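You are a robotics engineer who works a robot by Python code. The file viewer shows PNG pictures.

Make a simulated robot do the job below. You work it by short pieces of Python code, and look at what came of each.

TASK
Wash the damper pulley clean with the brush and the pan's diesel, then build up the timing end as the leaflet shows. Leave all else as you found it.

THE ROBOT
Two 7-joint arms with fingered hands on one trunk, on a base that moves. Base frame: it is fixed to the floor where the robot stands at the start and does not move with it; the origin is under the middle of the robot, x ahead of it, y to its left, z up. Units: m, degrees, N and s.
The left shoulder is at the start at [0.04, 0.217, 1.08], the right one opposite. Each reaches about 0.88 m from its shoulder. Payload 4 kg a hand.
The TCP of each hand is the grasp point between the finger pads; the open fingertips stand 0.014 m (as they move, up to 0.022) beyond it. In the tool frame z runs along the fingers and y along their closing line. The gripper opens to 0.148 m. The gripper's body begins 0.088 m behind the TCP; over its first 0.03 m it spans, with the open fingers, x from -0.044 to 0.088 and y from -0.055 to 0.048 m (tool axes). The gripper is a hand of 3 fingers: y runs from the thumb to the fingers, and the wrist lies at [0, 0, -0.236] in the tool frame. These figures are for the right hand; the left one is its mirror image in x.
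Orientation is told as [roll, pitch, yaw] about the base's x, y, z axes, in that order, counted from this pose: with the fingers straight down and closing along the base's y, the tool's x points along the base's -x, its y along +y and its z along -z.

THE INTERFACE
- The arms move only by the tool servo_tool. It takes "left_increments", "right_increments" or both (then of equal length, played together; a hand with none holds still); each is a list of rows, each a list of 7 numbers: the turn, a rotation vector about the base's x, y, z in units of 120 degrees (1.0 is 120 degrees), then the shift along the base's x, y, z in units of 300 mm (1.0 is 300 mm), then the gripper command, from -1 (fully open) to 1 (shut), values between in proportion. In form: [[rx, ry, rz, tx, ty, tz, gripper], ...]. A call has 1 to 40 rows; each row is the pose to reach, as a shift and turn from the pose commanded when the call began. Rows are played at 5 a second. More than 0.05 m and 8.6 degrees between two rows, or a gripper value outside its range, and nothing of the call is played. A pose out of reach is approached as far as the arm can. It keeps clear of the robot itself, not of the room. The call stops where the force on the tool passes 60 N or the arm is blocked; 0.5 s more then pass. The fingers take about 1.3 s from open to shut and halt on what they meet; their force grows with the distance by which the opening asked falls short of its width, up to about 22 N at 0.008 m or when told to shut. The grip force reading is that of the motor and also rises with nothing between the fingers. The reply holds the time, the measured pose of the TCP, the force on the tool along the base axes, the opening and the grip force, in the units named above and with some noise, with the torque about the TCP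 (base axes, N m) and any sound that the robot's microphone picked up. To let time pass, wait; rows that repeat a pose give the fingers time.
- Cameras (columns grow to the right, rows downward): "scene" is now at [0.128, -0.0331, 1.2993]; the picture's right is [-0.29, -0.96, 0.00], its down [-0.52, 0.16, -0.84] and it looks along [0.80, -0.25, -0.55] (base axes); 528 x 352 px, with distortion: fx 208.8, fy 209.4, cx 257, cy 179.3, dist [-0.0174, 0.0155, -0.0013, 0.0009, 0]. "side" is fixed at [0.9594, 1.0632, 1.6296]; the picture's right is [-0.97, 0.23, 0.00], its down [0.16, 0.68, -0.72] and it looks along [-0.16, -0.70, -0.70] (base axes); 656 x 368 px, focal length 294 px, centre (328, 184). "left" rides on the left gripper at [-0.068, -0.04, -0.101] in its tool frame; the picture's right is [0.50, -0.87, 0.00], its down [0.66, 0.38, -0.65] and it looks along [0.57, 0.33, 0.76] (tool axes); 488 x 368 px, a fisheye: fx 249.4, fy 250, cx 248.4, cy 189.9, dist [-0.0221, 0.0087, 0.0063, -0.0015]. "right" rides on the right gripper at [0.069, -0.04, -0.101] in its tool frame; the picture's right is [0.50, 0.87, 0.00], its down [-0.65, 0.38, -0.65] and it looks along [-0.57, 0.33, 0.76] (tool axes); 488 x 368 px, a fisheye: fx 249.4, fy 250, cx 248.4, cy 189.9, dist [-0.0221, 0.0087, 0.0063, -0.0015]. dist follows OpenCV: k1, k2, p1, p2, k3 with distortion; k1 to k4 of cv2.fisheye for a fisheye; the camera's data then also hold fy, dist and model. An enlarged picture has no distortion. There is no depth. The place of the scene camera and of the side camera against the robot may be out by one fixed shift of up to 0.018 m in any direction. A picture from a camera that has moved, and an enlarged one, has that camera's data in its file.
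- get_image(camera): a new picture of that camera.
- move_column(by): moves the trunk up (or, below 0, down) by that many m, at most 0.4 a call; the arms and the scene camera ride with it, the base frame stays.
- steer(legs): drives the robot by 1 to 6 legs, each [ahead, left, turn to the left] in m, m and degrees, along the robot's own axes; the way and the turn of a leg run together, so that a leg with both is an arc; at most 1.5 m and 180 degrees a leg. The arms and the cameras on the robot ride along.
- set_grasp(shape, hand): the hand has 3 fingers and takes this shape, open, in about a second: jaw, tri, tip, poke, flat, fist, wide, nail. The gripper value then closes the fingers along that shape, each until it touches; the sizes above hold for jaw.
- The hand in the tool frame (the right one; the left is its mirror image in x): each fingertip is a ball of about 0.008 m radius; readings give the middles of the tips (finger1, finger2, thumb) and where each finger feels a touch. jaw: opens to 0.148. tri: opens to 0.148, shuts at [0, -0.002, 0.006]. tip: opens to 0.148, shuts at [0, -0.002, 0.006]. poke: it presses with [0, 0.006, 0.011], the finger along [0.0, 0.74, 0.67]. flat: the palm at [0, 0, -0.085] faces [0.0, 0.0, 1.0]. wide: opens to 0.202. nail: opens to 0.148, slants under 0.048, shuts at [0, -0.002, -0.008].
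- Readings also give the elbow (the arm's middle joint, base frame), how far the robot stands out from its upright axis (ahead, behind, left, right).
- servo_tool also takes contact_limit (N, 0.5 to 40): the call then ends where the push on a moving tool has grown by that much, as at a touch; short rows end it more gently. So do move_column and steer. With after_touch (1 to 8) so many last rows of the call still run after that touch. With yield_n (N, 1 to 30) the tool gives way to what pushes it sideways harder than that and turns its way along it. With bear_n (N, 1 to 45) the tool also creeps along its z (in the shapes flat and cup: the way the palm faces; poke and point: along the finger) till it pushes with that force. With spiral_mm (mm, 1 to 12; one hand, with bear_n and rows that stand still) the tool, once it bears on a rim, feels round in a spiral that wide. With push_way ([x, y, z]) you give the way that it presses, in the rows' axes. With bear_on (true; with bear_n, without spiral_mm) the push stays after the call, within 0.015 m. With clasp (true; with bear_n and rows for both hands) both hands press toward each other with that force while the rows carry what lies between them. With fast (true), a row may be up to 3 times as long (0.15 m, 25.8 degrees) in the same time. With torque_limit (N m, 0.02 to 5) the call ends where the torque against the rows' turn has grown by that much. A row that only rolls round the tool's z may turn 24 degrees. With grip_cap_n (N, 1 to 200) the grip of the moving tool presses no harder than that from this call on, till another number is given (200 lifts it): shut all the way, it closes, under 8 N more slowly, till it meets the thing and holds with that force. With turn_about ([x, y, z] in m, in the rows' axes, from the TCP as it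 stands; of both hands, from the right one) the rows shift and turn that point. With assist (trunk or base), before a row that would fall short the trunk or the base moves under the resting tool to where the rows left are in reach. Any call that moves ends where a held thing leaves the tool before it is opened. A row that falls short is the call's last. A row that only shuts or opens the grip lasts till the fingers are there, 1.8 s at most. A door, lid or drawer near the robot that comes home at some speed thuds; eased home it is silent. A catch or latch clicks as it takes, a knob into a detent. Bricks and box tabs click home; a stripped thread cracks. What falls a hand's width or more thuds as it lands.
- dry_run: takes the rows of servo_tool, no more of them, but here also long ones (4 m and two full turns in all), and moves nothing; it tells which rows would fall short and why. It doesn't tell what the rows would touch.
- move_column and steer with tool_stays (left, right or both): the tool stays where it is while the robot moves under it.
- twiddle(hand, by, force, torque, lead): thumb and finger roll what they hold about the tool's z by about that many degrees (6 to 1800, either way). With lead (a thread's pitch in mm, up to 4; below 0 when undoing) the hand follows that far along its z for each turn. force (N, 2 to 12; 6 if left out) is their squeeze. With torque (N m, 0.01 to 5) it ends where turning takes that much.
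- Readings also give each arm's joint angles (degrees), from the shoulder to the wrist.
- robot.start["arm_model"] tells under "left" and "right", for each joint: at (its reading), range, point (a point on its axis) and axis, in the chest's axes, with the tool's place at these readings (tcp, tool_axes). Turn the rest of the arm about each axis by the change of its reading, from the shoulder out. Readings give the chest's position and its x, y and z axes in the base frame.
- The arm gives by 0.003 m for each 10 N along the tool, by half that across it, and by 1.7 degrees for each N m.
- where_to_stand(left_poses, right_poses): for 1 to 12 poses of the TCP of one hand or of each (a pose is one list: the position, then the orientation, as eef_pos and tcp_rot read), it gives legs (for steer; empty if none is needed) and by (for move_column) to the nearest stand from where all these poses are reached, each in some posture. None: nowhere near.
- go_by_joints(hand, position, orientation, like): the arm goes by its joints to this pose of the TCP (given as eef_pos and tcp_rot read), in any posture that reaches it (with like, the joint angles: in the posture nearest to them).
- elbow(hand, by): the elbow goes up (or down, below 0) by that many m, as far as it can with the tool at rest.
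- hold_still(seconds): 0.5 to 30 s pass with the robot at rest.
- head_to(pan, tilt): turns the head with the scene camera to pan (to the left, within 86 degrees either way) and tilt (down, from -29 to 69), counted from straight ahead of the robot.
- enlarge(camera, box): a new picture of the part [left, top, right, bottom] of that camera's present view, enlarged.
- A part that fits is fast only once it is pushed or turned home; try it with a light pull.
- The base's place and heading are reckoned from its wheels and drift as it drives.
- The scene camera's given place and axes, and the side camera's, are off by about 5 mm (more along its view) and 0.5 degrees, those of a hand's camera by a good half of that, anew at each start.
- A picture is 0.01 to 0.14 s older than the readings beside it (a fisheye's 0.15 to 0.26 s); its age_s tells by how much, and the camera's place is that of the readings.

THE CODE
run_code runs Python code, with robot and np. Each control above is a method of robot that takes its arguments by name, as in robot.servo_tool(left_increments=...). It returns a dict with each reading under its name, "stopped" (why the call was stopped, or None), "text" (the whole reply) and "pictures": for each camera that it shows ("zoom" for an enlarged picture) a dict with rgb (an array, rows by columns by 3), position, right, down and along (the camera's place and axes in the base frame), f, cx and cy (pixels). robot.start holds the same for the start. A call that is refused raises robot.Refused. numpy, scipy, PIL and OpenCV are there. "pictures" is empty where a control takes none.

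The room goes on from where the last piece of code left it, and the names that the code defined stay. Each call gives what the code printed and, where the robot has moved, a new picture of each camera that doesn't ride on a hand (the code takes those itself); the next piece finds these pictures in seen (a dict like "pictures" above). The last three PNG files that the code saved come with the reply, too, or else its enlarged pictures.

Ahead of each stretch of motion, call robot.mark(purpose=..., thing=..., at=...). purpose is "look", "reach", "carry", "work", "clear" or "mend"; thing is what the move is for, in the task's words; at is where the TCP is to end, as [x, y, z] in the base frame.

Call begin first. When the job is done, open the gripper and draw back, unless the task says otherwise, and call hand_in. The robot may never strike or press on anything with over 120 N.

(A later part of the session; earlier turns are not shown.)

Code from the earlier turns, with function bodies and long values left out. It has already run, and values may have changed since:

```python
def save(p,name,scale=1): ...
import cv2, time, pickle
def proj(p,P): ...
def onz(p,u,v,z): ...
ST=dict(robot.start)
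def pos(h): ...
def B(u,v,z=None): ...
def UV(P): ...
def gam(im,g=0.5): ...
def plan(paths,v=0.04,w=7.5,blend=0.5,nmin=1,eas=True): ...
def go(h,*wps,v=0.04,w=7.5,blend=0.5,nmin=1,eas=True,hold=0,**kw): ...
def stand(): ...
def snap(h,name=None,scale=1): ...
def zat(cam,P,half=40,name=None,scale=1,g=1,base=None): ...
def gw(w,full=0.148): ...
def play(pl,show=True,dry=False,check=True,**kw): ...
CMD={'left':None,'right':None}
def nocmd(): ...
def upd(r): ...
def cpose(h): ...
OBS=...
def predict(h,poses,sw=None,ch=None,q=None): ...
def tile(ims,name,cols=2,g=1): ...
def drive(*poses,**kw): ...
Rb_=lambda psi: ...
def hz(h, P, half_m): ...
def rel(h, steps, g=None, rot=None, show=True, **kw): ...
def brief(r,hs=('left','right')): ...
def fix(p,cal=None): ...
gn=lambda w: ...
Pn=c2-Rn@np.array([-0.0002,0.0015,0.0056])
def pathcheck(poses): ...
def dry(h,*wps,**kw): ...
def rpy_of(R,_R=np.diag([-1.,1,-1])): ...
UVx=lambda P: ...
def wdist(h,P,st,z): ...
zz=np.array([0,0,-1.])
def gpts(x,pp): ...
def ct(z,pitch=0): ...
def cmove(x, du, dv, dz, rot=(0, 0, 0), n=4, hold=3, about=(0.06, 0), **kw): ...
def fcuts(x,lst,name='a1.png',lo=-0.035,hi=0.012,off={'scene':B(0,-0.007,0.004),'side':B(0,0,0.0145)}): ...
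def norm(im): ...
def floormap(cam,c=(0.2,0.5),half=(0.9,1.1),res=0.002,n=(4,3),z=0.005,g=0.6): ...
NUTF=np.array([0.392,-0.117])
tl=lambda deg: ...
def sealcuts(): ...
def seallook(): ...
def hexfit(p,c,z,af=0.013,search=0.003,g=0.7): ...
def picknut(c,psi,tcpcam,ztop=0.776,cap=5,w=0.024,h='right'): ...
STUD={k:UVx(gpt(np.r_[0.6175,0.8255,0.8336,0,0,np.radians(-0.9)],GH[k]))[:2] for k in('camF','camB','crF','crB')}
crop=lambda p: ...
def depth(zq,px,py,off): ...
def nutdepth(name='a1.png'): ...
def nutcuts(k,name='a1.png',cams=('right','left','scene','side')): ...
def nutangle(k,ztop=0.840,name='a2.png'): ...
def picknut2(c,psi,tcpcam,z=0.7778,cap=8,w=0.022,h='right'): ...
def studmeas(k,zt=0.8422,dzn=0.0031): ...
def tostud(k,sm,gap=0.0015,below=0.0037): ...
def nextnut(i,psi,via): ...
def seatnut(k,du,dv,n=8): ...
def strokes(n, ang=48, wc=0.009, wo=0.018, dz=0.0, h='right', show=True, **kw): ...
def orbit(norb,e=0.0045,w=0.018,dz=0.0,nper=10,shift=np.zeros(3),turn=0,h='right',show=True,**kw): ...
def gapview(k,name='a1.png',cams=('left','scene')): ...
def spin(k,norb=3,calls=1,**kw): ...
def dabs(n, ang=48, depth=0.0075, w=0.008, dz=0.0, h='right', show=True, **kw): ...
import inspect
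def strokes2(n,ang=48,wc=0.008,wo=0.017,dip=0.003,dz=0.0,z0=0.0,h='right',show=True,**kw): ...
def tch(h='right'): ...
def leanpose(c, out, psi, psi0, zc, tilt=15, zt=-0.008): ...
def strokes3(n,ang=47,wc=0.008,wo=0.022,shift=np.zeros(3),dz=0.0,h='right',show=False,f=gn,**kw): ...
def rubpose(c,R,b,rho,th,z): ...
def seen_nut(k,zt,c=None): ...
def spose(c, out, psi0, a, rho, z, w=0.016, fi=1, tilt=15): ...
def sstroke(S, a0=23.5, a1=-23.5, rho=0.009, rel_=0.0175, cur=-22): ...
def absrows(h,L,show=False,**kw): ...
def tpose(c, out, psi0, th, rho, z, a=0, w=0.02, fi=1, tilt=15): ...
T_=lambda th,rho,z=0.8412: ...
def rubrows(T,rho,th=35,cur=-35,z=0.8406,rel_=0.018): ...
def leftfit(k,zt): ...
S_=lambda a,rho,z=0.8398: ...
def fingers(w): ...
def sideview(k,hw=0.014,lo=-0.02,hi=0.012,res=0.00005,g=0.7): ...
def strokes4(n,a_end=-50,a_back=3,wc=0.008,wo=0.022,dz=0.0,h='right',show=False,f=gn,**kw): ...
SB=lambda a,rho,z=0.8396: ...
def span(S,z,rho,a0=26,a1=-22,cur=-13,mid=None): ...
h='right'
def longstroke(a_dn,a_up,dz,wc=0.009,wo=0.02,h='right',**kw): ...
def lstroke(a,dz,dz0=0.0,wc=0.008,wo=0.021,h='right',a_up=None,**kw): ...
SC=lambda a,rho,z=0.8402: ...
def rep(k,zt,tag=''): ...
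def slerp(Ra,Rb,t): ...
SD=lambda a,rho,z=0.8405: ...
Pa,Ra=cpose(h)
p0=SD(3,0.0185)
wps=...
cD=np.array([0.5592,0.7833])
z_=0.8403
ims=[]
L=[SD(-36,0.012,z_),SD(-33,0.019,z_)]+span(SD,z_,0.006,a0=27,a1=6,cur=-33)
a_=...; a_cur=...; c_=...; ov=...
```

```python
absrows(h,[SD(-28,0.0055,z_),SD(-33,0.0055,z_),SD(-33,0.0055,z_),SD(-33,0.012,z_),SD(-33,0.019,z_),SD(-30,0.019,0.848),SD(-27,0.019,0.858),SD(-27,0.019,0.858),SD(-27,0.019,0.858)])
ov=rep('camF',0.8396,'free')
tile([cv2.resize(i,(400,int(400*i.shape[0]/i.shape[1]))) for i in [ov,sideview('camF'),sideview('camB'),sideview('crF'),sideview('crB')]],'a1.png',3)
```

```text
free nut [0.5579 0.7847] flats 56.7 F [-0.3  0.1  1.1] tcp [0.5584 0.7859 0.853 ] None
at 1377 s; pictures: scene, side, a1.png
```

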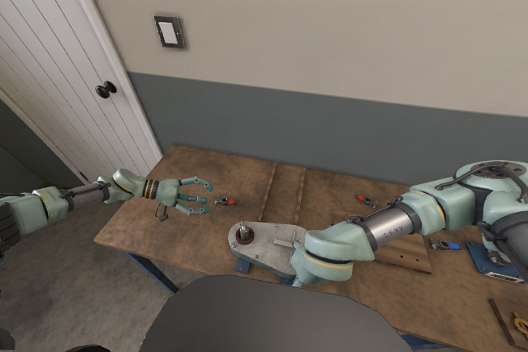

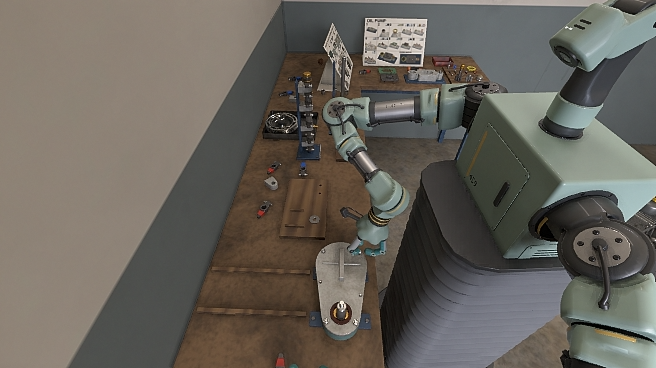

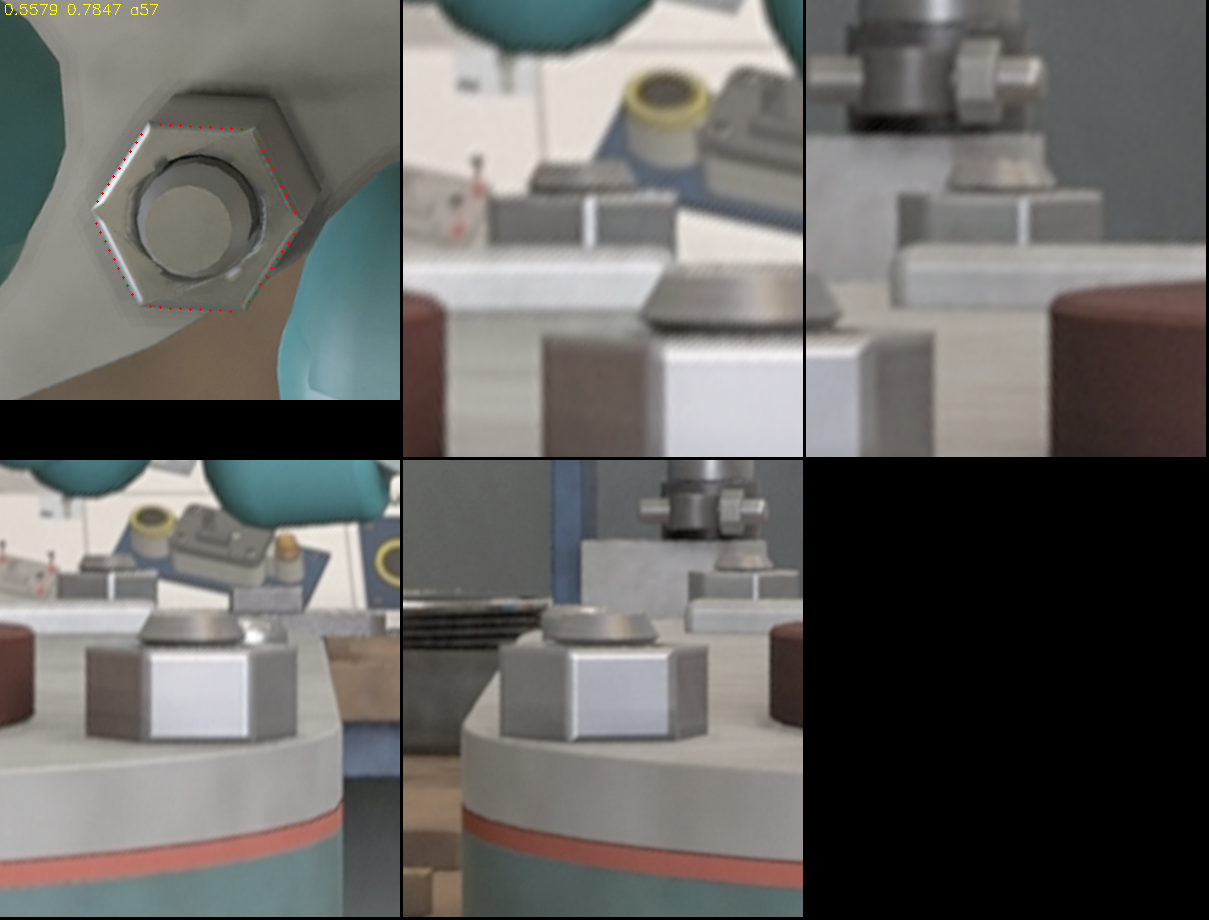

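```python
print(NUTF)
Pr,Rr_=cpose('right'); Pl,Rl=cpose('left')
wr=[(B(0.565,0.76,0.92),Rb_(128),gn(0.04)),(B(0.50,0.50,0.94),Rb_(110),gn(0.04)),(B(0.38,0.37,0.82),Rb_(90),gn(0.04)),(B(0.345,0.42,0.60),Rb_(80),gn(0.04))]
Rl2=Rb_(120)
wl=[(B(0.62,1.22,0.94),slerp(Rl,Rl2,0.45),gw(0.06)),(B(0.48,1.33,0.96),slerp(Rl,Rl2,0.9),gw(0.06)),(B(0.37,1.37,0.95),Rl2,gw(0.06))]
predict('right',[w_[:2] for w_ in wr]); predict('left',[w_[:2] for w_ in wl]); dry('right',*wr); dry('left',*wl)
```

```text
[ 0.392 -0.117]
[0.565 0.76  0.92 ] q [  88.   28. -108.  130. -131.   92.   43.] err 0.000 sw 11 el [0.62 0.5  1.23] (np.float64(0.194), 'hand-bench')
[0.5  0.5  0.94] q [  86.   84. -105.  144. -134.   95.   16.] err 0.004 sw 11 el [0.36 0.26 1.23] (np.float64(0.213), 'hand-bench')
[0.38 0.37 0.82] q [ 114.  126. -144.  131. -150.   90.   -7.] err 0.000 sw 11 el [0.12 0.3  1.14] (np.float64(0.094), 'hand-bench')
[0.345 0.42  0.6  ] q [ 136.  147. -147.   97. -146.   92.  -41.] err 0.132 sw -9 el [0.1  0.39 1.02] (np.float64(-0.044), 'hand-bench')
[0.62 1.22 0.94] q [ 77.  76. -95.  95. -77.  73.  36.] err 0.000 sw 12 el [0.34 1.4  1.21] (np.float64(0.181), 'cam-bench')
[0.48 1.33 0.96] q [  57.   97.  -71.  118. -113.   89.   25.] err 0.000 sw 12 el [0.22 1.42 1.26] (np.float64(0.233), 'hand-bench')
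[0.37 1.37 0.95] q [  84.  115.  -99.  128. -124.   92.   13.] err 0.000 sw 12 el [0.1  1.39 1.25] (np.float64(0.224), 'hand-bench')
22 right hand would fall short: row 7, 8, 9, 10, 11, 12, 13, 14, 15 (row 7: joint 4 at its end (1 is at the shoulder); short by 0.031 m and 2.0 degrees; another posture of the arm reaches the last pose; with assist the robot looks for a place from which the rows are in reach)
15 every row is in reach
at 1377 s; pictures: scene, side
```

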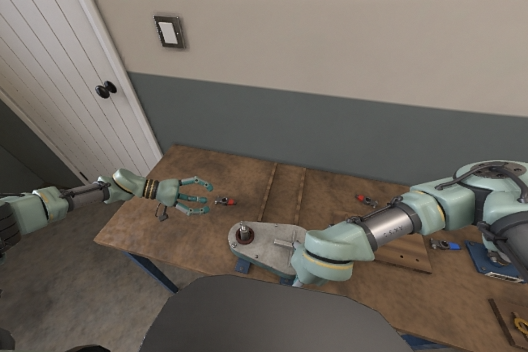

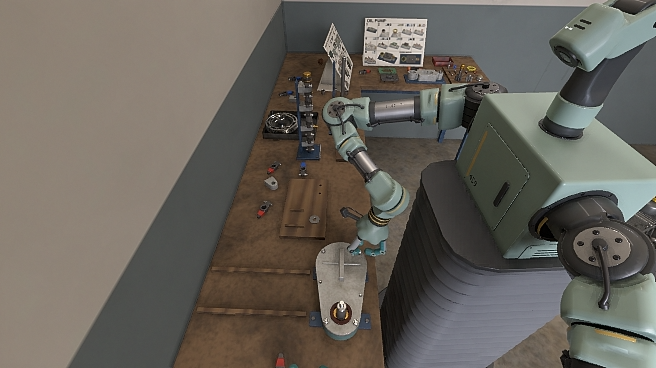

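```python
for psis in ((128,105,75,60,50),(128,110,90,80,80),(128,100,60,30,20)):
    wr=[(B(0.575,0.76,0.92),Rb_(psis[0]),gn(0.04)),(B(0.56,0.42,0.94),Rb_(psis[1]),gn(0.04)),(B(0.39,0.25,0.88),Rb_(psis[2]),gn(0.04)),(B(0.35,0.25,0.66),Rb_(psis[3]),gn(0.04)),(B(0.345,0.40,0.48),Rb_(psis[4]),gn(0.04))]
    dry('right',*wr)
predict('right',[w_[:2] for w_ in wr[:3]]); 
q=predict('right',[w_[:2] for w_ in wr[2:]],sw=-10)
q=predict('right',[w_[:2] for w_ in wr[2:]],sw=-50)
q=predict('right',[w_[:2] for w_ in wr[2:]],sw=40)
```

```text
30 every row is in reach
30 every row is in reach
30 every row is in reach
[0.575 0.76  0.92 ] q [  88.   28. -107.  129. -130.   92.   41.] err 0.000 sw 11 el [0.62 0.49 1.23] (np.float64(0.194), 'hand-bench')
[0.56 0.42 0.94] q [ 103.   88. -119.  126. -126.   92.    5.] err 0.000 sw 11 el [0.34 0.26 1.24] (np.float64(0.143), 'cam-pattern')
[0.39 0.25 0.88] q [ 100.  123. -119.  114. -129.   87.    3.] err 0.000 sw 11 el [0.13 0.29 1.2 ] (np.float64(0.154), 'hand-bench')
[0.39 0.25 0.88] q [ 122.  131. -122.  114. -147.  112.  -14.] err 0.000 sw -10 el [0.12 0.31 1.12] (np.float64(0.154), 'hand-bench')
[0.35 0.25 0.66] q [ 142.  145. -147.   86. -156.   85.    8.] err 0.000 sw -13 el [0.13 0.39 1.  ] (np.float64(-0.066), 'hand-bench')
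[0.345 0.4   0.48 ] q [ 170.  147. -147.   16. -129.   68.  -35.] err 0.135 sw -24 el [0.26 0.4  0.95] (np.float64(-0.225), 'hand-bench')
[0.39 0.25 0.88] q [ 134.  136. -122.  114. -164.  130.  -30.] err 0.000 sw -24 el [0.13 0.34 1.06] (np.float64(0.154), 'hand-bench')
[0.35 0.25 0.66] q [ 143.  147. -145.   86. -158.   88.    5.] err 0.001 sw -16 el [0.13 0.39 0.99] (np.float64(-0.066), 'hand-bench')
[0.345 0.4   0.48 ] q [ 170.  147. -147.   16. -129.   68.  -35.] err 0.135 sw -24 el [0.26 0.4  0.95] (np.float64(-0.225), 'hand-bench')
[0.39 0.25 0.88] q [  58.  115. -103.  114. -109.   55.   19.] err 0.000 sw 40 el [0.19 0.27 1.31] (np.float64(0.154), 'hand-bench')
[0.35 0.25 0.66] q [ -51.   64.   -0.   86. -122.   43.   47.] err 0.000 sw 40 el [0.19 0.28 1.12] (np.float64(-0.066), 'hand-bench')
[0.345 0.4   0.48 ] q [ -16.   44.  -43.   64. -147.   32.   84.] err 0.000 sw 40 el [0.24 0.38 0.97] (np.float64(-0.246), 'hand-bench')
at 1377 s; pictures: scene, side
```

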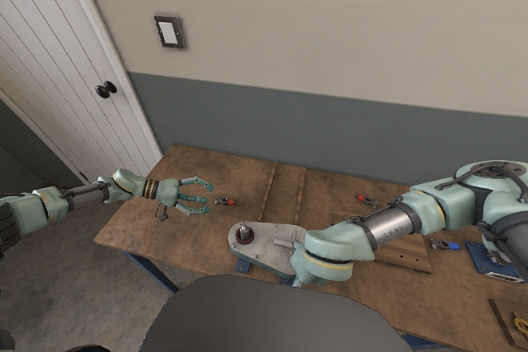

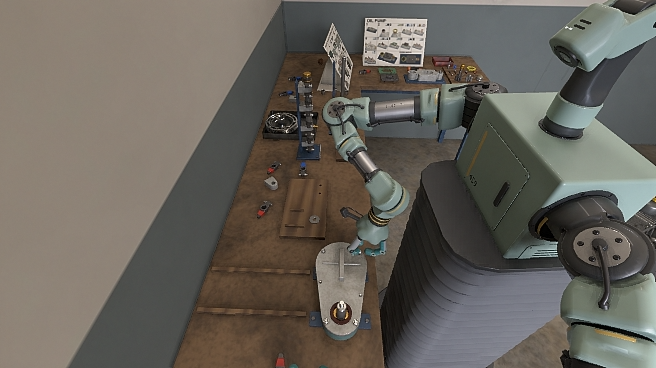

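```python
psis=(128,105,75,60,50)
wr=[(B(0.575,0.76,0.92),Rb_(psis[0]),gn(0.04)),(B(0.56,0.42,0.94),Rb_(psis[1]),gn(0.04)),(B(0.39,0.25,0.88),Rb_(psis[2]),gn(0.04)),(B(0.35,0.25,0.68),Rb_(psis[3]),gn(0.04)),(B(0.345,0.38,0.55),Rb_(psis[4]),gn(0.04))]
robot.mark(purpose='mend',thing='big nut that fell to the floor',at=list(wr[-1][0]))
pl=plan({'right':wr,'left':wl},v=0.038,w=7.5)
play(pl)
print(ST['right_joint angles'],ST['left_joint angles'],ST['stands out'])
pathcheck([(0.2,0.235,15)])
```

```text
t=1385.6 stop=None
 right uvz=[0.3452 0.3791 0.552 ] rot=[-0.1, 0.0, 34.4] F=[-0.7, 0.7, 0.3] T=[0.0, 0.04, 0.03] w=0.0394 gf=0.0 el=[0.29 0.3  1.05]
 left uvz=[0.372  1.3714 0.9499] rot=[0.2, -0.1, 104.3] F=[0.1, 0.3, 0.4] T=[-0.03, 0.05, -0.03] w=0.0583 gf=0.1 el=[0.1  1.38 1.27]
[-3.6, 62.6, -74.4, 84.3, -161.7, 28.0, 96.3] [75.5, 114.0, -94.5, 126.9, -121.0, 86.0, 14.5] [0.276, 0.276, 0.638, 0.595]
[ 0.2    0.235 15.   ] gap bench 0.052 side 0.529 legs 0.048 umin 0.19
at 1386 s; pictures: scene, side
```

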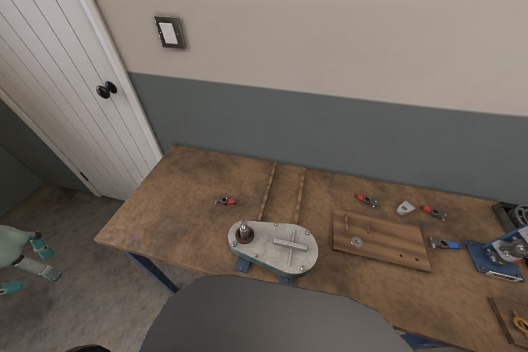

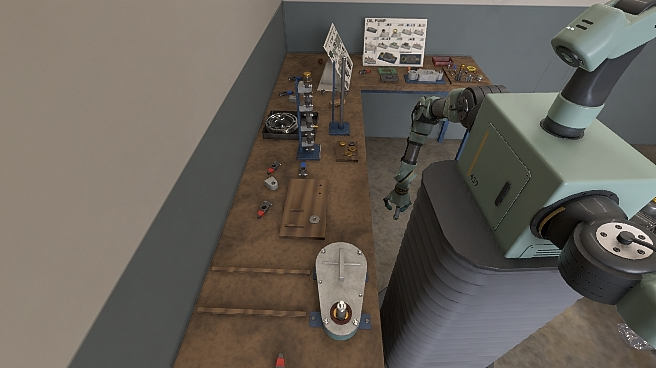

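```python
a=floormap('side',c=(0.25,0.05),half=(0.35,0.5),res=0.001,n=(6,4))
zs=zat('side',B(*NUTF,0.005),half=(30,20))
pr=snap('right')
save(a,'a1.png'); tile([gam(zs['rgb'],0.6),gam(pr['rgb'],0.7)],'a2.png',2)
```

```text
at 1386 s; pictures: a1.png, a2.png
```

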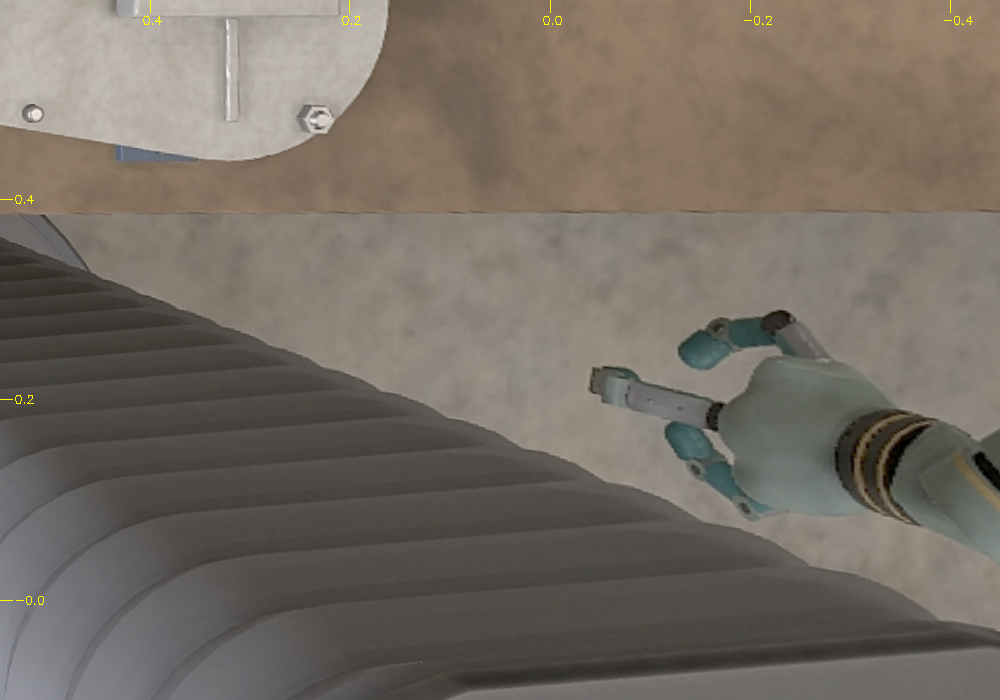

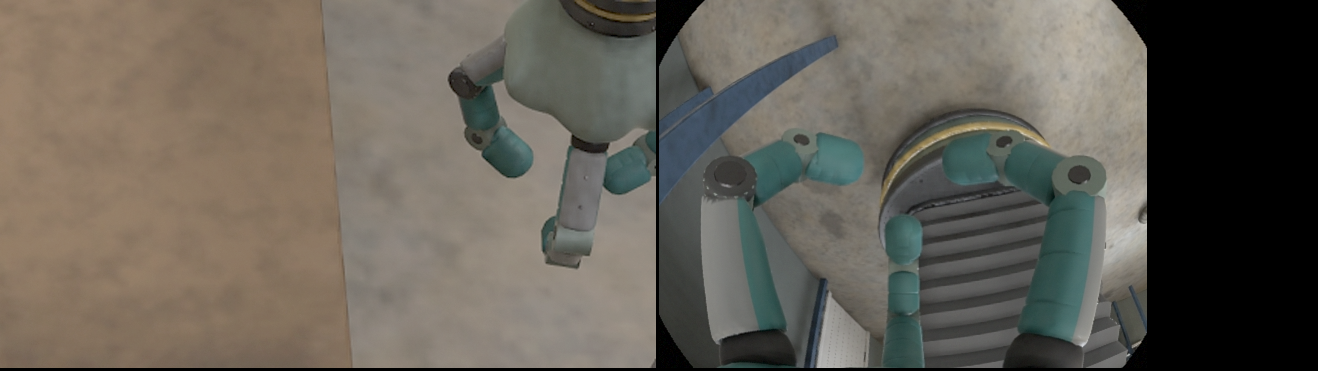

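```python
robot.mark(purpose='mend',thing='big nut that fell to the floor',at=list(B(*NUTF,0.55)))
r=drive((0.2,0.245,13))
pr=snap('right'); f=fix(pr); im=gam(pr['rgb'],0.7).copy(); u,v=proj(f,B(*NUTF,0.005)); cv2.circle(im,(int(u),int(v)),10,(255,255,0),1)
z=fix(hz('right',B(*NUTF,0.005),0.08))
tile([im,gam(z['rgb'],0.7)],'a1.png',2)
```

```text
t=1389.1 stop=None
 left uvz=[0.2693 0.8203 0.9498] rot=[0.2, 0.1, 112.7] F=[-0.1, -0.3, 0.6] T=[-0.02, 0.01, 0.02] w=0.0583 gf=0.0 el=[0.   0.8  1.28]
 right uvz=[ 0.3898 -0.1628  0.5531] rot=[-0.1, 0.1, 42.9] F=[0.1, 0.7, 0.0] T=[0.01, -0.02, 0.01] w=0.0394 gf=0.0 el=[ 0.35 -0.25  1.05]
stand uv [0.1985 0.2635] hd 12.0 chest z 1.2449
at 1389 s; pictures: scene, side, a1.png
```

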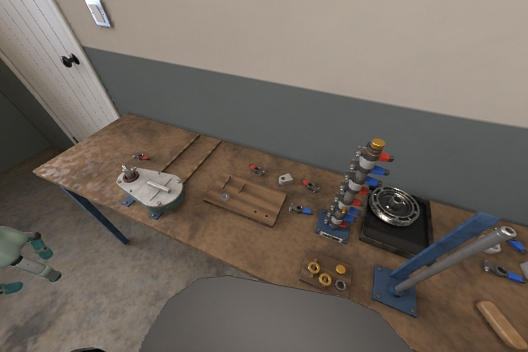

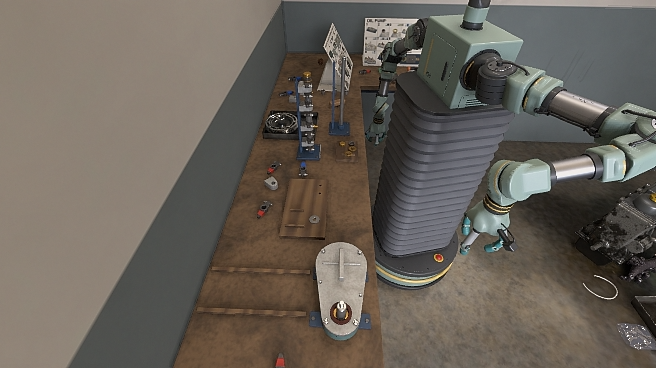

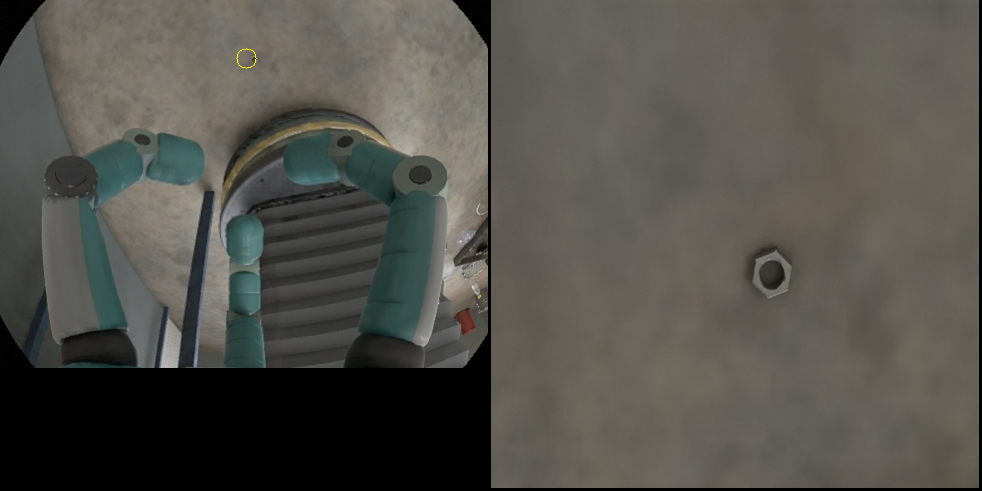

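```python
Pn=onz(z,(772-492,272),0.01); print(UV(Pn))
c_,a_,ov=hexfit(z,UVx(Pn)[:2],0.01,af=0.019,search=0.004); print(c_,a_); save(ov,'a1.png')
for st in ((0.1985,0.2635,12),(0.2,0.235,15)):
    print(wdist('right',B(*c_,0.003),st,0.83))
print(ST['trunk travel left (down, up)'])
r=robot.where_to_stand(right_poses=[list(B(*c_,0.002))+list(rpy_of(Rb_(58)))]); print(r['text'])
```

```text
Traceback (most recent call last):
  File "code445", line 1, in <module>
    Pn=onz(z,(772-492,272),0.01); print(UV(Pn))
TypeError: onz() missing 1 required positional argument: 'z'
at 1389 s; pictures: none, as the robot has not moved
```

```python
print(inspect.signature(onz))
Pn=onz(z,772-492,272,0.01); print(UV(Pn))
c_,a_,ov=hexfit(z,UVx(Pn)[:2],0.01,af=0.019,search=0.004); print(c_,a_); save(ov,'a1.png')
for st in ((0.1985,0.2635,12),(0.2,0.235,15)):
    print(wdist('right',B(*c_,0.003),st,0.83))
print(ST['trunk travel left (down, up)'])
r=robot.where_to_stand(right_poses=[list(B(*c_,0.002))+list(rpy_of(Rb_(58)))]); print(r['text'])
```

```text
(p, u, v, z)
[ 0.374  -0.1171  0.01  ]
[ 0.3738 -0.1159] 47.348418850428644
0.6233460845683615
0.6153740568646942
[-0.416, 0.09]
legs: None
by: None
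at 1389 s; pictures: scene, side, a1.png
```

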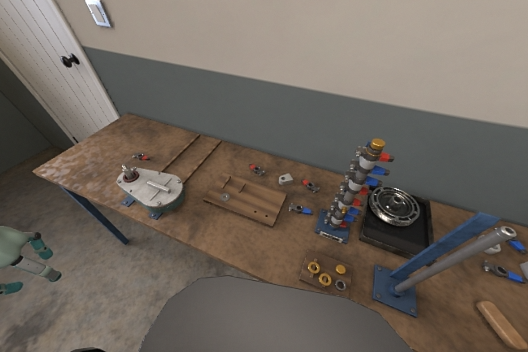

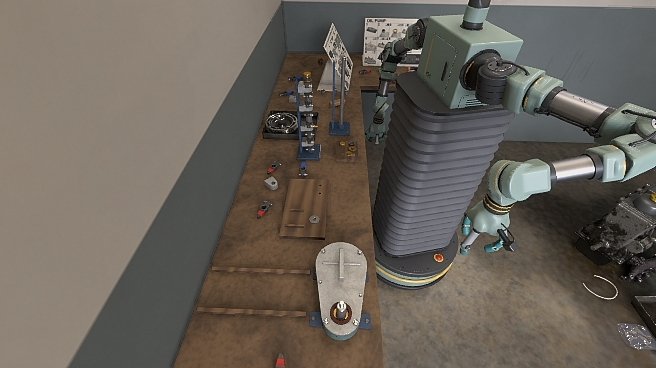

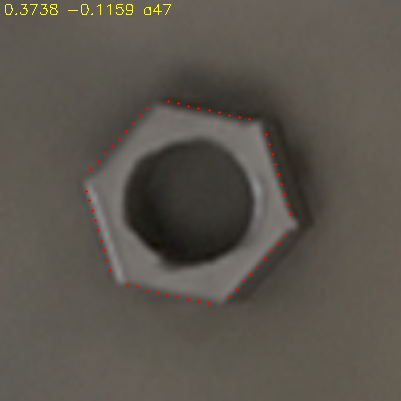

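```python
cN=c_.copy()
robot.mark(purpose='mend',thing='big nut that fell to the floor',at=list(B(*cN,0.002)))
r=upd(robot.move_column(by=-0.4)); nocmd(); brief(r); stand(); print(ST['trunk travel left (down, up)'])
z=fix(hz('right',B(*cN,0.01),0.03)); c_,a_,ov=hexfit(z,cN,0.010,af=0.019,search=0.008); print(c_,a_,UV(z['tcp'])); save(ov,'a1.png')
for psi in (a_-30,a_+30):
    dry('right',(B(*c_,0.06),Rb_(psi),gn(0.032)),(B(*c_,0.002),Rb_(psi),gn(0.032)),v=0.015)
```

```text
t=1394.5 stop=None
 left uvz=[0.2683 0.8182 0.5511] rot=[0.2, 0.0, 112.7] F=[0.9, -0.4, 1.3] T=[0.0, 0.02, 0.03] w=0.0583 gf=0.0 el=[0.   0.8  0.87]
 right uvz=[ 0.3883 -0.1632  0.1539] rot=[-0.1, 0.0, 42.9] F=[0.3, -0.6, 0.7] T=[0.0, -0.02, -0.04] w=0.0394 gf=0.0 el=[ 0.35 -0.25  0.66]
stand uv [0.1985 0.2634] hd 12.0 chest z 0.8469
[-0.016, 0.49]
[ 0.3736 -0.1171] 48.51526264975221 [ 0.3888 -0.1643  0.1539]
13 every row is in reach
13 every row is in reach
at 1395 s; pictures: scene, side, a1.png
```

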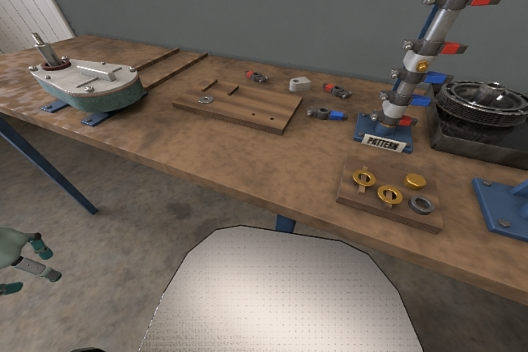

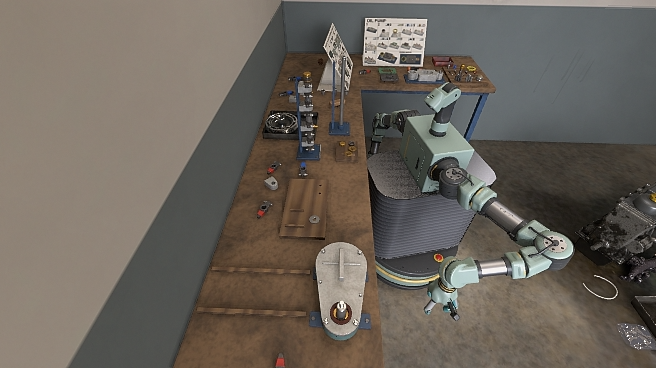

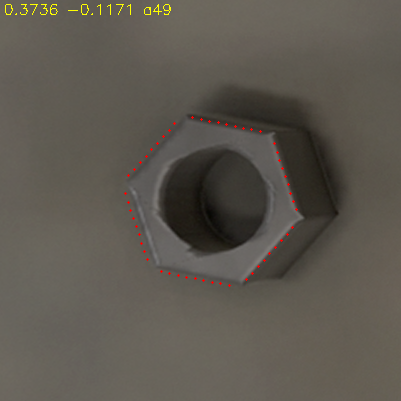

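```python
h='right'; cN=c_.copy(); psiN=a_+30
go(h,(B(*cN,0.07),Rb_(psiN),gn(0.034)),(B(*cN,0.026),Rb_(psiN),gn(0.032)),v=0.018,hold=4); print(ST['right_joint angles'],ST['chest position'])
z=fix(hz('right',B(*cN,0.01),0.02)); c_,a_,ov=hexfit(z,cN,0.010,af=0.019,search=0.005); print(c_,a_,UV(z['tcp']),UV(CMD[h][0])); save(ov,'a1.png')
```

```text
t=1397.4 stop=None
 right uvz=[ 0.3746 -0.1176  0.0247] rot=[0.3, -0.1, 62.9] F=[-0.18, -0.22, -0.27] T=[0.0, 0.0, 0.02] w=0.0329 gf=0.0 el=[ 0.35 -0.13  0.54]
[3.2, 37.7, -85.3, 45.4, -144.1, 11.7, 68.9] [0.2661, 0.199, 0.8453]
[ 0.3747 -0.1166] 46.89021937410704 [ 0.3748 -0.1171  0.0259] [ 0.3736 -0.1171  0.026 ]
at 1397 s; pictures: scene, side, a1.png
```

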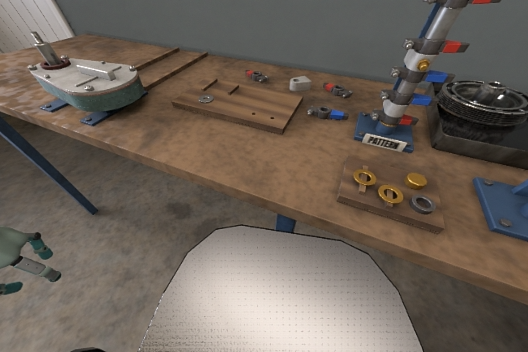

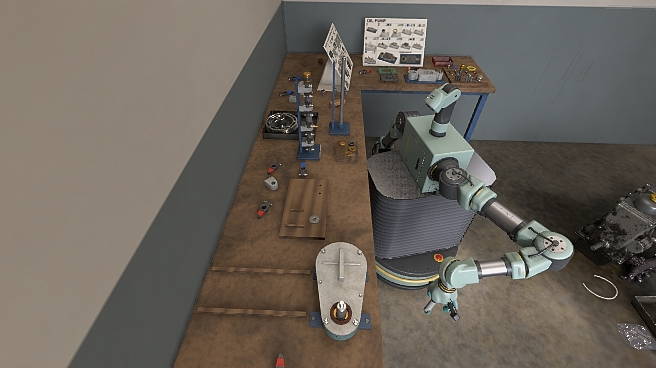

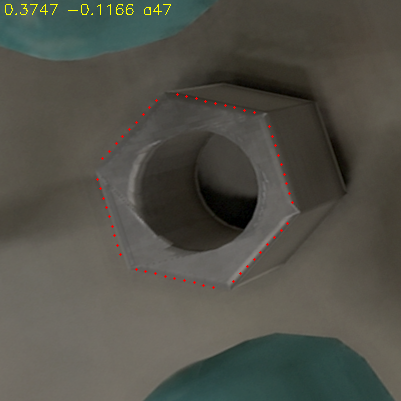

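```python
picknut2(c_,77,z['tcp'],z=0.0025,cap=8,w=0.029); tch()
z=fix(hz('right',pos(h),0.025)); save(gam(z['rgb'],0.6),'a1.png')
```

```text
t=1400.1 stop=None
 right uvz=[ 0.374  -0.1172  0.0031] rot=[0.0, 0.2, 61.4] F=[-0.03, 0.18, 0.46] T=[-0.04, -0.03, -0.02] w=0.0162 gf=7.6 el=[ 0.36 -0.08  0.52]
   touch=[[0.0091, 0.0048, -0.0085], [-0.008, 0.0023, -0.0074], [0.0003, -0.0094, -0.0082]]
[[0.0143, 0.007, -0.0085], [-0.0117, 0.0076, -0.009], [-0.0007, -0.0163, -0.0088]]
t=1401.4 stop=None
 right uvz=[ 0.3749 -0.119   0.0118] rot=[0.0, 0.2, 61.4] F=[-0.14, 0.13, 0.17] T=[0.03, 0.03, 0.0] w=0.0159 gf=8.1 el=[ 0.35 -0.11  0.53]
   touch=[[0.0085, 0.0038, -0.008], [-0.0084, 0.003, -0.0071], [0.0003, -0.0103, -0.0084]]
[[0.0143, 0.007, -0.0085], [-0.0117, 0.0076, -0.009], [-0.0007, -0.0163, -0.0088]]
   z 0.0118 w 0.0159 gf 8.1 F [-0.2, -0.2, 0.2] T [0.03, 0.03, 0.0] tips [[0.0143, 0.007, -0.0085], [-0.0117, 0.0076, -0.009], [-0.0007, -0.0163, -0.0088]] touch [[0.0085, 0.0038, -0.008], [-0.0084, 0.003, -0.0071], [0.0003, -0.0103, -0.0084]]
at 1401 s; pictures: scene, side, a1.png
```

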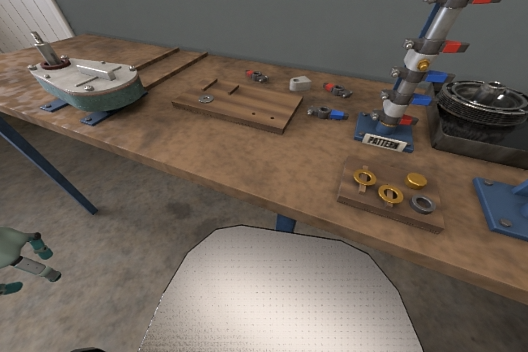

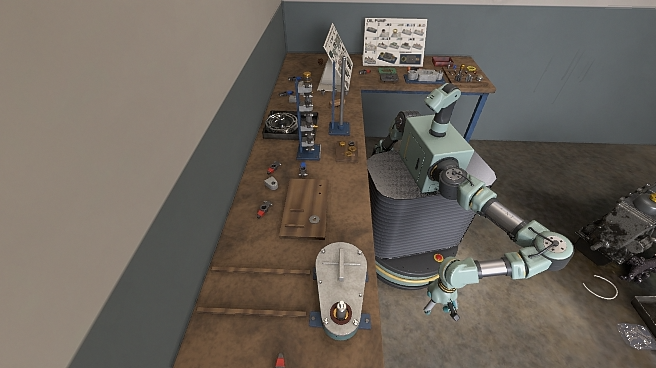

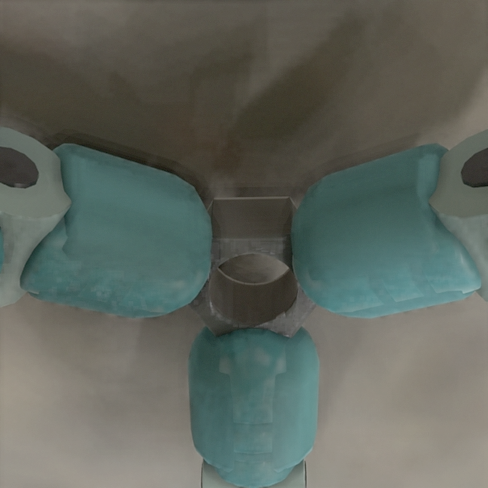

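```python
robot.mark(purpose='carry',thing='big nut',at=list(B(0.59,0.44,0.763)))
go(h,(B(0.385,-0.165,0.15),Rb_(72),1.0),v=0.018,show=False); tch()
r=upd(robot.move_column(by=0.4)); nocmd(); print(r['stopped']); tch()
pathcheck([(0.21,0.58,4)])
if ST['right_gripper_force']>5:
    r=drive((0.21,0.58,4)); tch()
```

```text
z 0.1501 w 0.0159 gf 8.2 F [0.4, 0.4, -0.6] T [-0.01, -0.01, 0.0] tips [[0.0143, 0.007, -0.0085], [-0.0117, 0.0076, -0.009], [-0.0007, -0.0163, -0.0088]] touch [[0.0092, 0.0044, -0.0073], [-0.008, 0.0034, -0.0067], [-0.0001, -0.011, -0.0077]]
None
   z 0.5487 w 0.0156 gf 8.2 F [-0.4, 0.6, -0.3] T [-0.01, 0.0, 0.02] tips [[0.0143, 0.007, -0.0085], [-0.0132, 0.0057, -0.0092], [-0.0007, -0.0163, -0.0088]] touch [[0.0082, 0.0044, -0.0065], [-0.0085, 0.0034, -0.0075], [0.0, -0.0095, -0.0069]]
[0.21 0.58 4.  ] gap bench 0.060 side 0.571 legs 0.047 umin 0.20
t=1412.6 stop=None
 left uvz=[0.3535 1.1177 0.9504] rot=[0.2, 0.0, 104.7] F=[1.0, -0.8, 0.2] T=[-0.02, 0.0, 0.01] w=0.0583 gf=0.1 el=[0.09 1.13 1.27]
 right uvz=[0.3316 0.1275 0.5509] rot=[0.2, 0.0, 48.4] F=[0.2, 0.4, -0.5] T=[0.04, 0.01, 0.02] w=0.0156 gf=8.1 el=[0.26 0.05 1.05]
   touch=[[0.0094, 0.0058, -0.006], [-0.0081, 0.0031, -0.007], [0.0003, -0.0099, -0.007]]
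stand uv [0.2061 0.5748] hd 4.3 chest z 1.2439
   z 0.5509 w 0.0156 gf 8.1 F [0.2, 0.4, -0.5] T [0.04, 0.01, 0.02] tips [[0.0143, 0.007, -0.0085], [-0.0125, 0.0068, -0.0079], [-0.0007, -0.0163, -0.0088]] touch [[0.0094, 0.0058, -0.006], [-0.0081, 0.0031, -0.007], [0.0003, -0.0099, -0.007]]
at 1413 s; pictures: scene, side
```

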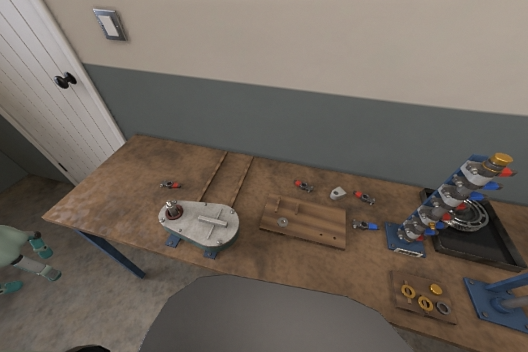

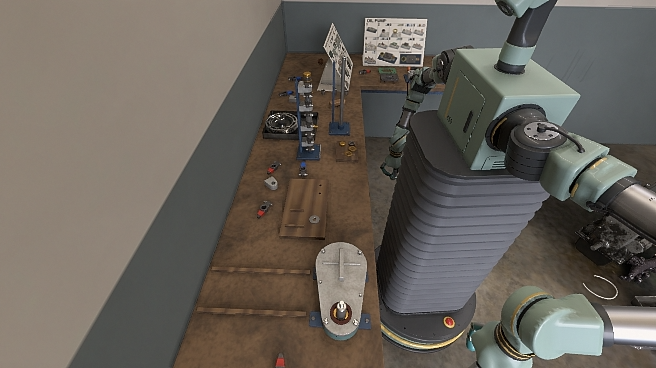

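```python
wr=[(B(0.35,0.09,0.70),Rb_(70),1.0),(B(0.395,0.09,0.835),Rb_(78),1.0),(B(0.53,0.25,0.855),Rb_(90),1.0),(B(0.59,0.43,0.81),Rb_(100),1.0),(B(0.59,0.43,0.772),Rb_(100),1.0)]
dry(h,*wr,v=0.024)
predict(h,[w_[:2] for w_ in wr[2:]],sw=25,q=np.array([60,100,-100,120,-110,60,20.]))
```

```text
33 every row is in reach
[0.53  0.25  0.855] q [  90.   72. -127.  131. -137.   74.   48.] err 0.000 sw 25 el [0.42 0.03 1.23] (np.float64(0.108), 'elbow-pole')
[0.59 0.43 0.81] q [  85.   35. -126.  118. -134.   69.   66.] err 0.000 sw 25 el [0.58 0.2  1.2 ] (np.float64(0.068), 'elbow-pattern')
[0.59  0.43  0.772] q [  79.   34. -126.  113. -136.   67.   66.] err 0.000 sw 25 el [0.58 0.2  1.17] (np.float64(0.046), 'hand-bench')
at 1413 s; pictures: scene, side
```

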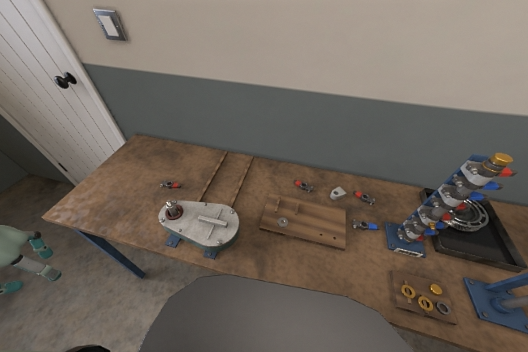

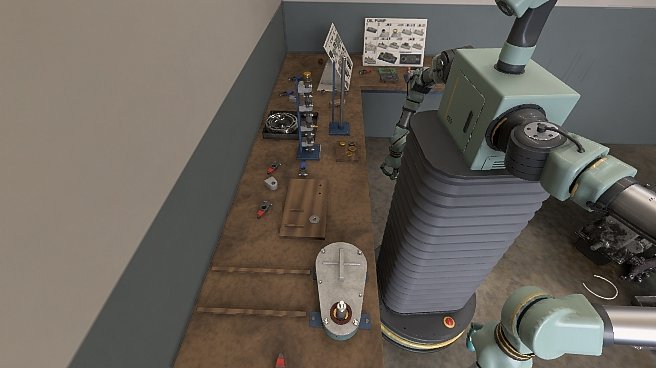

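```python
go(h,*wr[:2],(B(0.51,0.25,0.855),Rb_(88),1.0),v=0.024); tch()
q=predict(h,[(B(0.55,0.35,0.83),Rb_(95)),(B(0.57,0.43,0.80),Rb_(100)),(B(0.57,0.43,0.765),Rb_(100))])
```

```text
t=1418.5 stop=None
 right uvz=[0.511  0.2499 0.8552] rot=[-0.2, 0.1, 72.3] F=[0.6, -0.2, 0.0] T=[0.05, 0.0, 0.0] w=0.0153 gf=7.6 el=[0.33 0.03 1.1 ]
   touch=[[0.0089, 0.004, -0.0031], [-0.0073, 0.0019, -0.0051], [0.0, -0.0102, -0.0062]]
   z 0.8552 w 0.0153 gf 7.6 F [0.6, -0.2, 0.0] T [0.05, 0.0, 0.0] tips [[0.0125, 0.0056, -0.0087], [-0.0123, 0.0056, -0.0091], [-0.0007, -0.0163, -0.0088]] touch [[0.0089, 0.004, -0.0031], [-0.0073, 0.0019, -0.0051], [0.0, -0.0102, -0.0062]]
[0.55 0.35 0.83] q [  46.   56.  -74.  129. -156.  107.   35.] err 0.000 sw -5 el [0.45 0.09 1.09] (np.float64(0.104), 'hand-bench')
[0.57 0.43 0.8 ] q [  55.   42.  -89.  121. -155.  102.   43.] err 0.000 sw -5 el [0.52 0.16 1.08] (np.float64(0.074), 'hand-bench')
[0.57  0.43  0.765] q [  52.   41.  -89.  116. -157.   97.   42.] err 0.000 sw -5 el [0.51 0.16 1.06] (np.float64(0.039), 'hand-bench')
at 1418 s; pictures: scene, side
```

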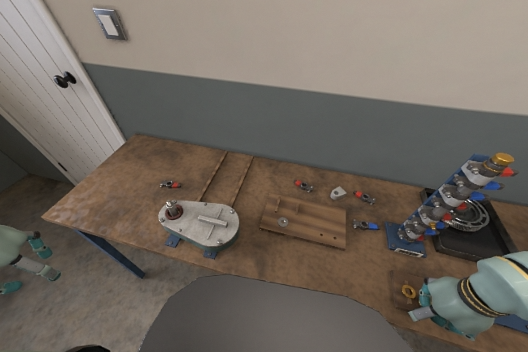

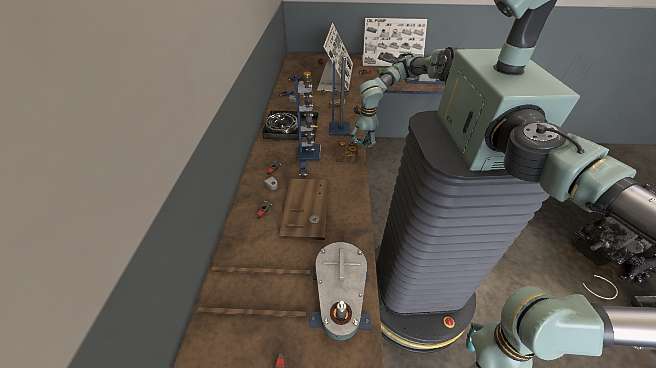

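```python
go(h,(B(0.56,0.34,0.80),Rb_(90),1.0),(B(0.57,0.41,0.771),Rb_(92),1.0),v=0.026,show=False); tch()
r=rel(h,[zz*0.002*i for i in range(1,6)],contact_limit=1.5); tch()
robot.mark(purpose='clear',thing='big nut',at=list(B(0.57,0.41,0.80)))
rel(h,[zz*0,-zz*0.004,-zz*0.015,-zz*0.03,-zz*0.04,-zz*0.04,-zz*0.04],g=gn(0.036),grip_cap_n=200,show=False); tch()
z=fix(hz('right',B(0.57,0.41,0.771),0.025)); c_,a_,ov=hexfit(z,(0.57,0.41),0.771,af=0.019,search=0.006); print(c_,a_); tile([gam(z['rgb'],0.7),ov],'a1.png',2)
```

```text
z 0.7696 w 0.0153 gf 7.9 F [-0.5, 0.2, -0.4] T [0.01, -0.02, 0.01] tips [[0.0125, 0.0056, -0.0087], [-0.0123, 0.0056, -0.0091], [-0.0007, -0.0163, -0.0088]] touch [[0.0092, 0.0044, -0.0028], [-0.0082, 0.002, -0.0044], [0.0003, -0.0105, -0.0045]]
t=1422.4 stop=stopped in row 5 (right hand): the force on the tool changed by as much as 
 right uvz=[0.5697 0.4102 0.7656] rot=[0.0, 0.4, 76.3] F=[0.6, 0.1, 0.8] T=[0.0, -0.01, 0.0] w=0.0153 gf=8.6 el=[0.48 0.14 1.04]
   touch=[[0.0097, 0.0031, -0.0023], [-0.0081, 0.0028, -0.0056], [-0.0003, -0.0101, -0.0053]]
   z 0.7656 w 0.0153 gf 8.6 F [0.6, 0.1, 0.8] T [0.0, -0.01, 0.0] tips [[0.0125, 0.0056, -0.0087], [-0.0142, 0.0063, -0.009], [-0.0007, -0.0163, -0.0088]] touch [[0.0097, 0.0031, -0.0023], [-0.0081, 0.0028, -0.0056], [-0.0003, -0.0101, -0.0053]]
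   z 0.8048 w 0.0367 gf 0.0 F [-0.8, 0.6, -0.3] T [0.02, 0.01, -0.02] tips [[0.0227, 0.013, -0.008], [-0.0233, 0.0137, -0.0076], [0.0006, -0.0271, -0.0077]] touch None
[0.57   0.4092] 2.3793881734653035
at 1425 s; pictures: scene, side, a1.png
```

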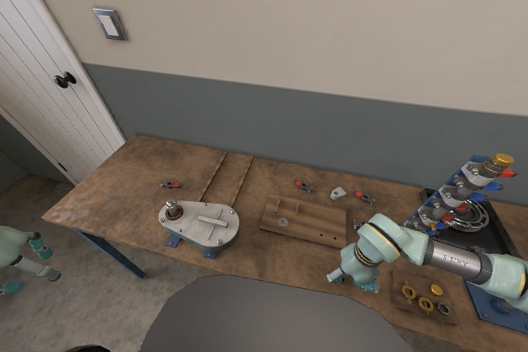

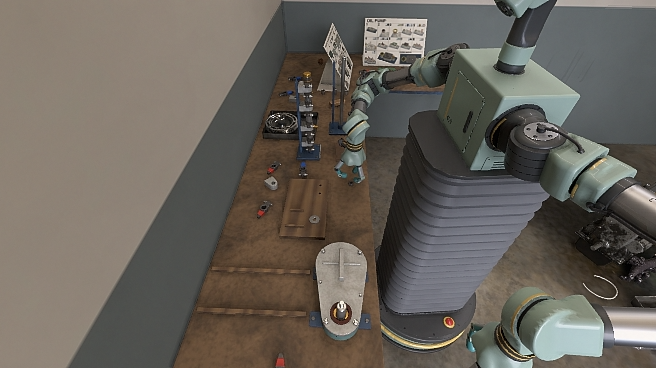

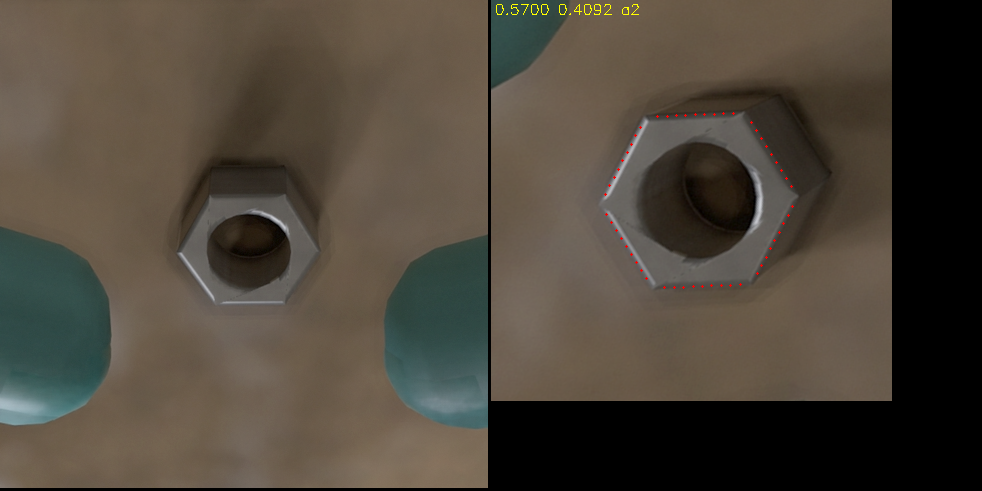

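```python
NUTB=np.array([0.570,0.4092])
print(OBS)
zs=zat('side',B(0.9,0.02,0.8),half=(36,27)); zc=zat('scene',B(0.9,0.02,0.8),half=(70,50))
tile([gam(zs['rgb'],0.6),gam(zc['rgb'],0.6)],'a1.png',2)
```

```text
{'pole': (array([ 0.6013, -0.1668,  0.77  ]), array([ 0.6013, -0.1668,  1.138 ]), 0.011), 'strip': (array([ 0.6408, -0.1777,  0.77  ]), array([ 0.6408, -0.1777,  1.135 ]), 0.013), 'pattern': (array([ 0.8003, -0.0144,  0.77  ]), array([ 0.8003, -0.0144,  1.12  ]), 0.052), 'leafL': (array([ 0.4708, -0.5249,  0.765 ]), array([ 0.6108, -0.5741,  1.027 ]), 0.004), 'leafT': (array([ 0.6108, -0.5741,  1.027 ]), array([ 0.4702, -0.9689,  1.027 ]), 0.004), 'leaf2': (array([ 0.4039, -0.7139,  0.765 ]), array([ 0.5439, -0.7631,  1.027 ]), 0.004), 'pumpL': (array([ 0.2654, -0.8841,  0.765 ]), array([ 0.2275, -1.0282,  1.027 ]), 0.004), 'pumpM': (array([ 0.196 , -0.8648,  0.765 ]), array([ 0.1562, -1.0084,  1.027 ]), 0.004)}
at 1425 s; pictures: a1.png
```

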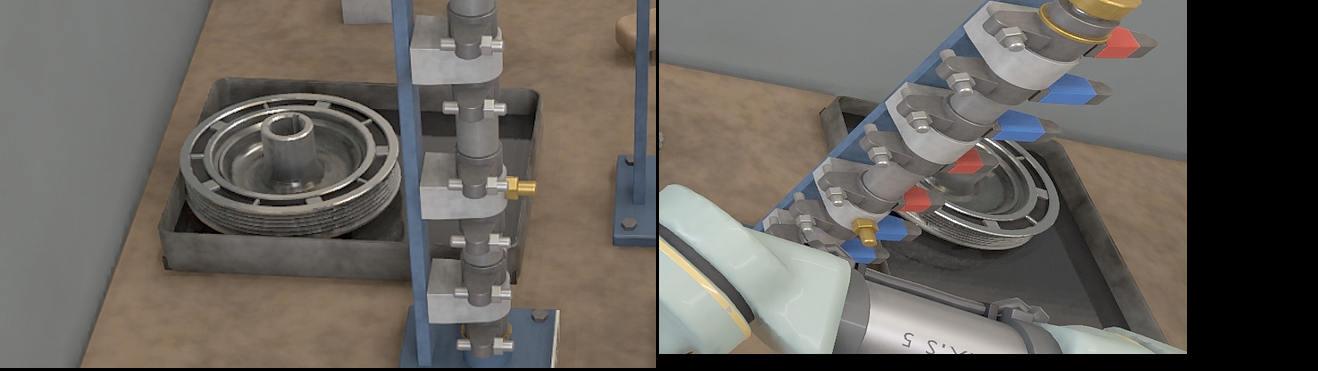

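```python
from PIL import Image
import os
im=Image.open('leaflet.png'); print(im.size, os.getcwd()); im.save('a2.png')
```

```text
(2100, 1500) /workdir/runs/start0
at 1425 s; pictures: none, as the robot has not moved
```

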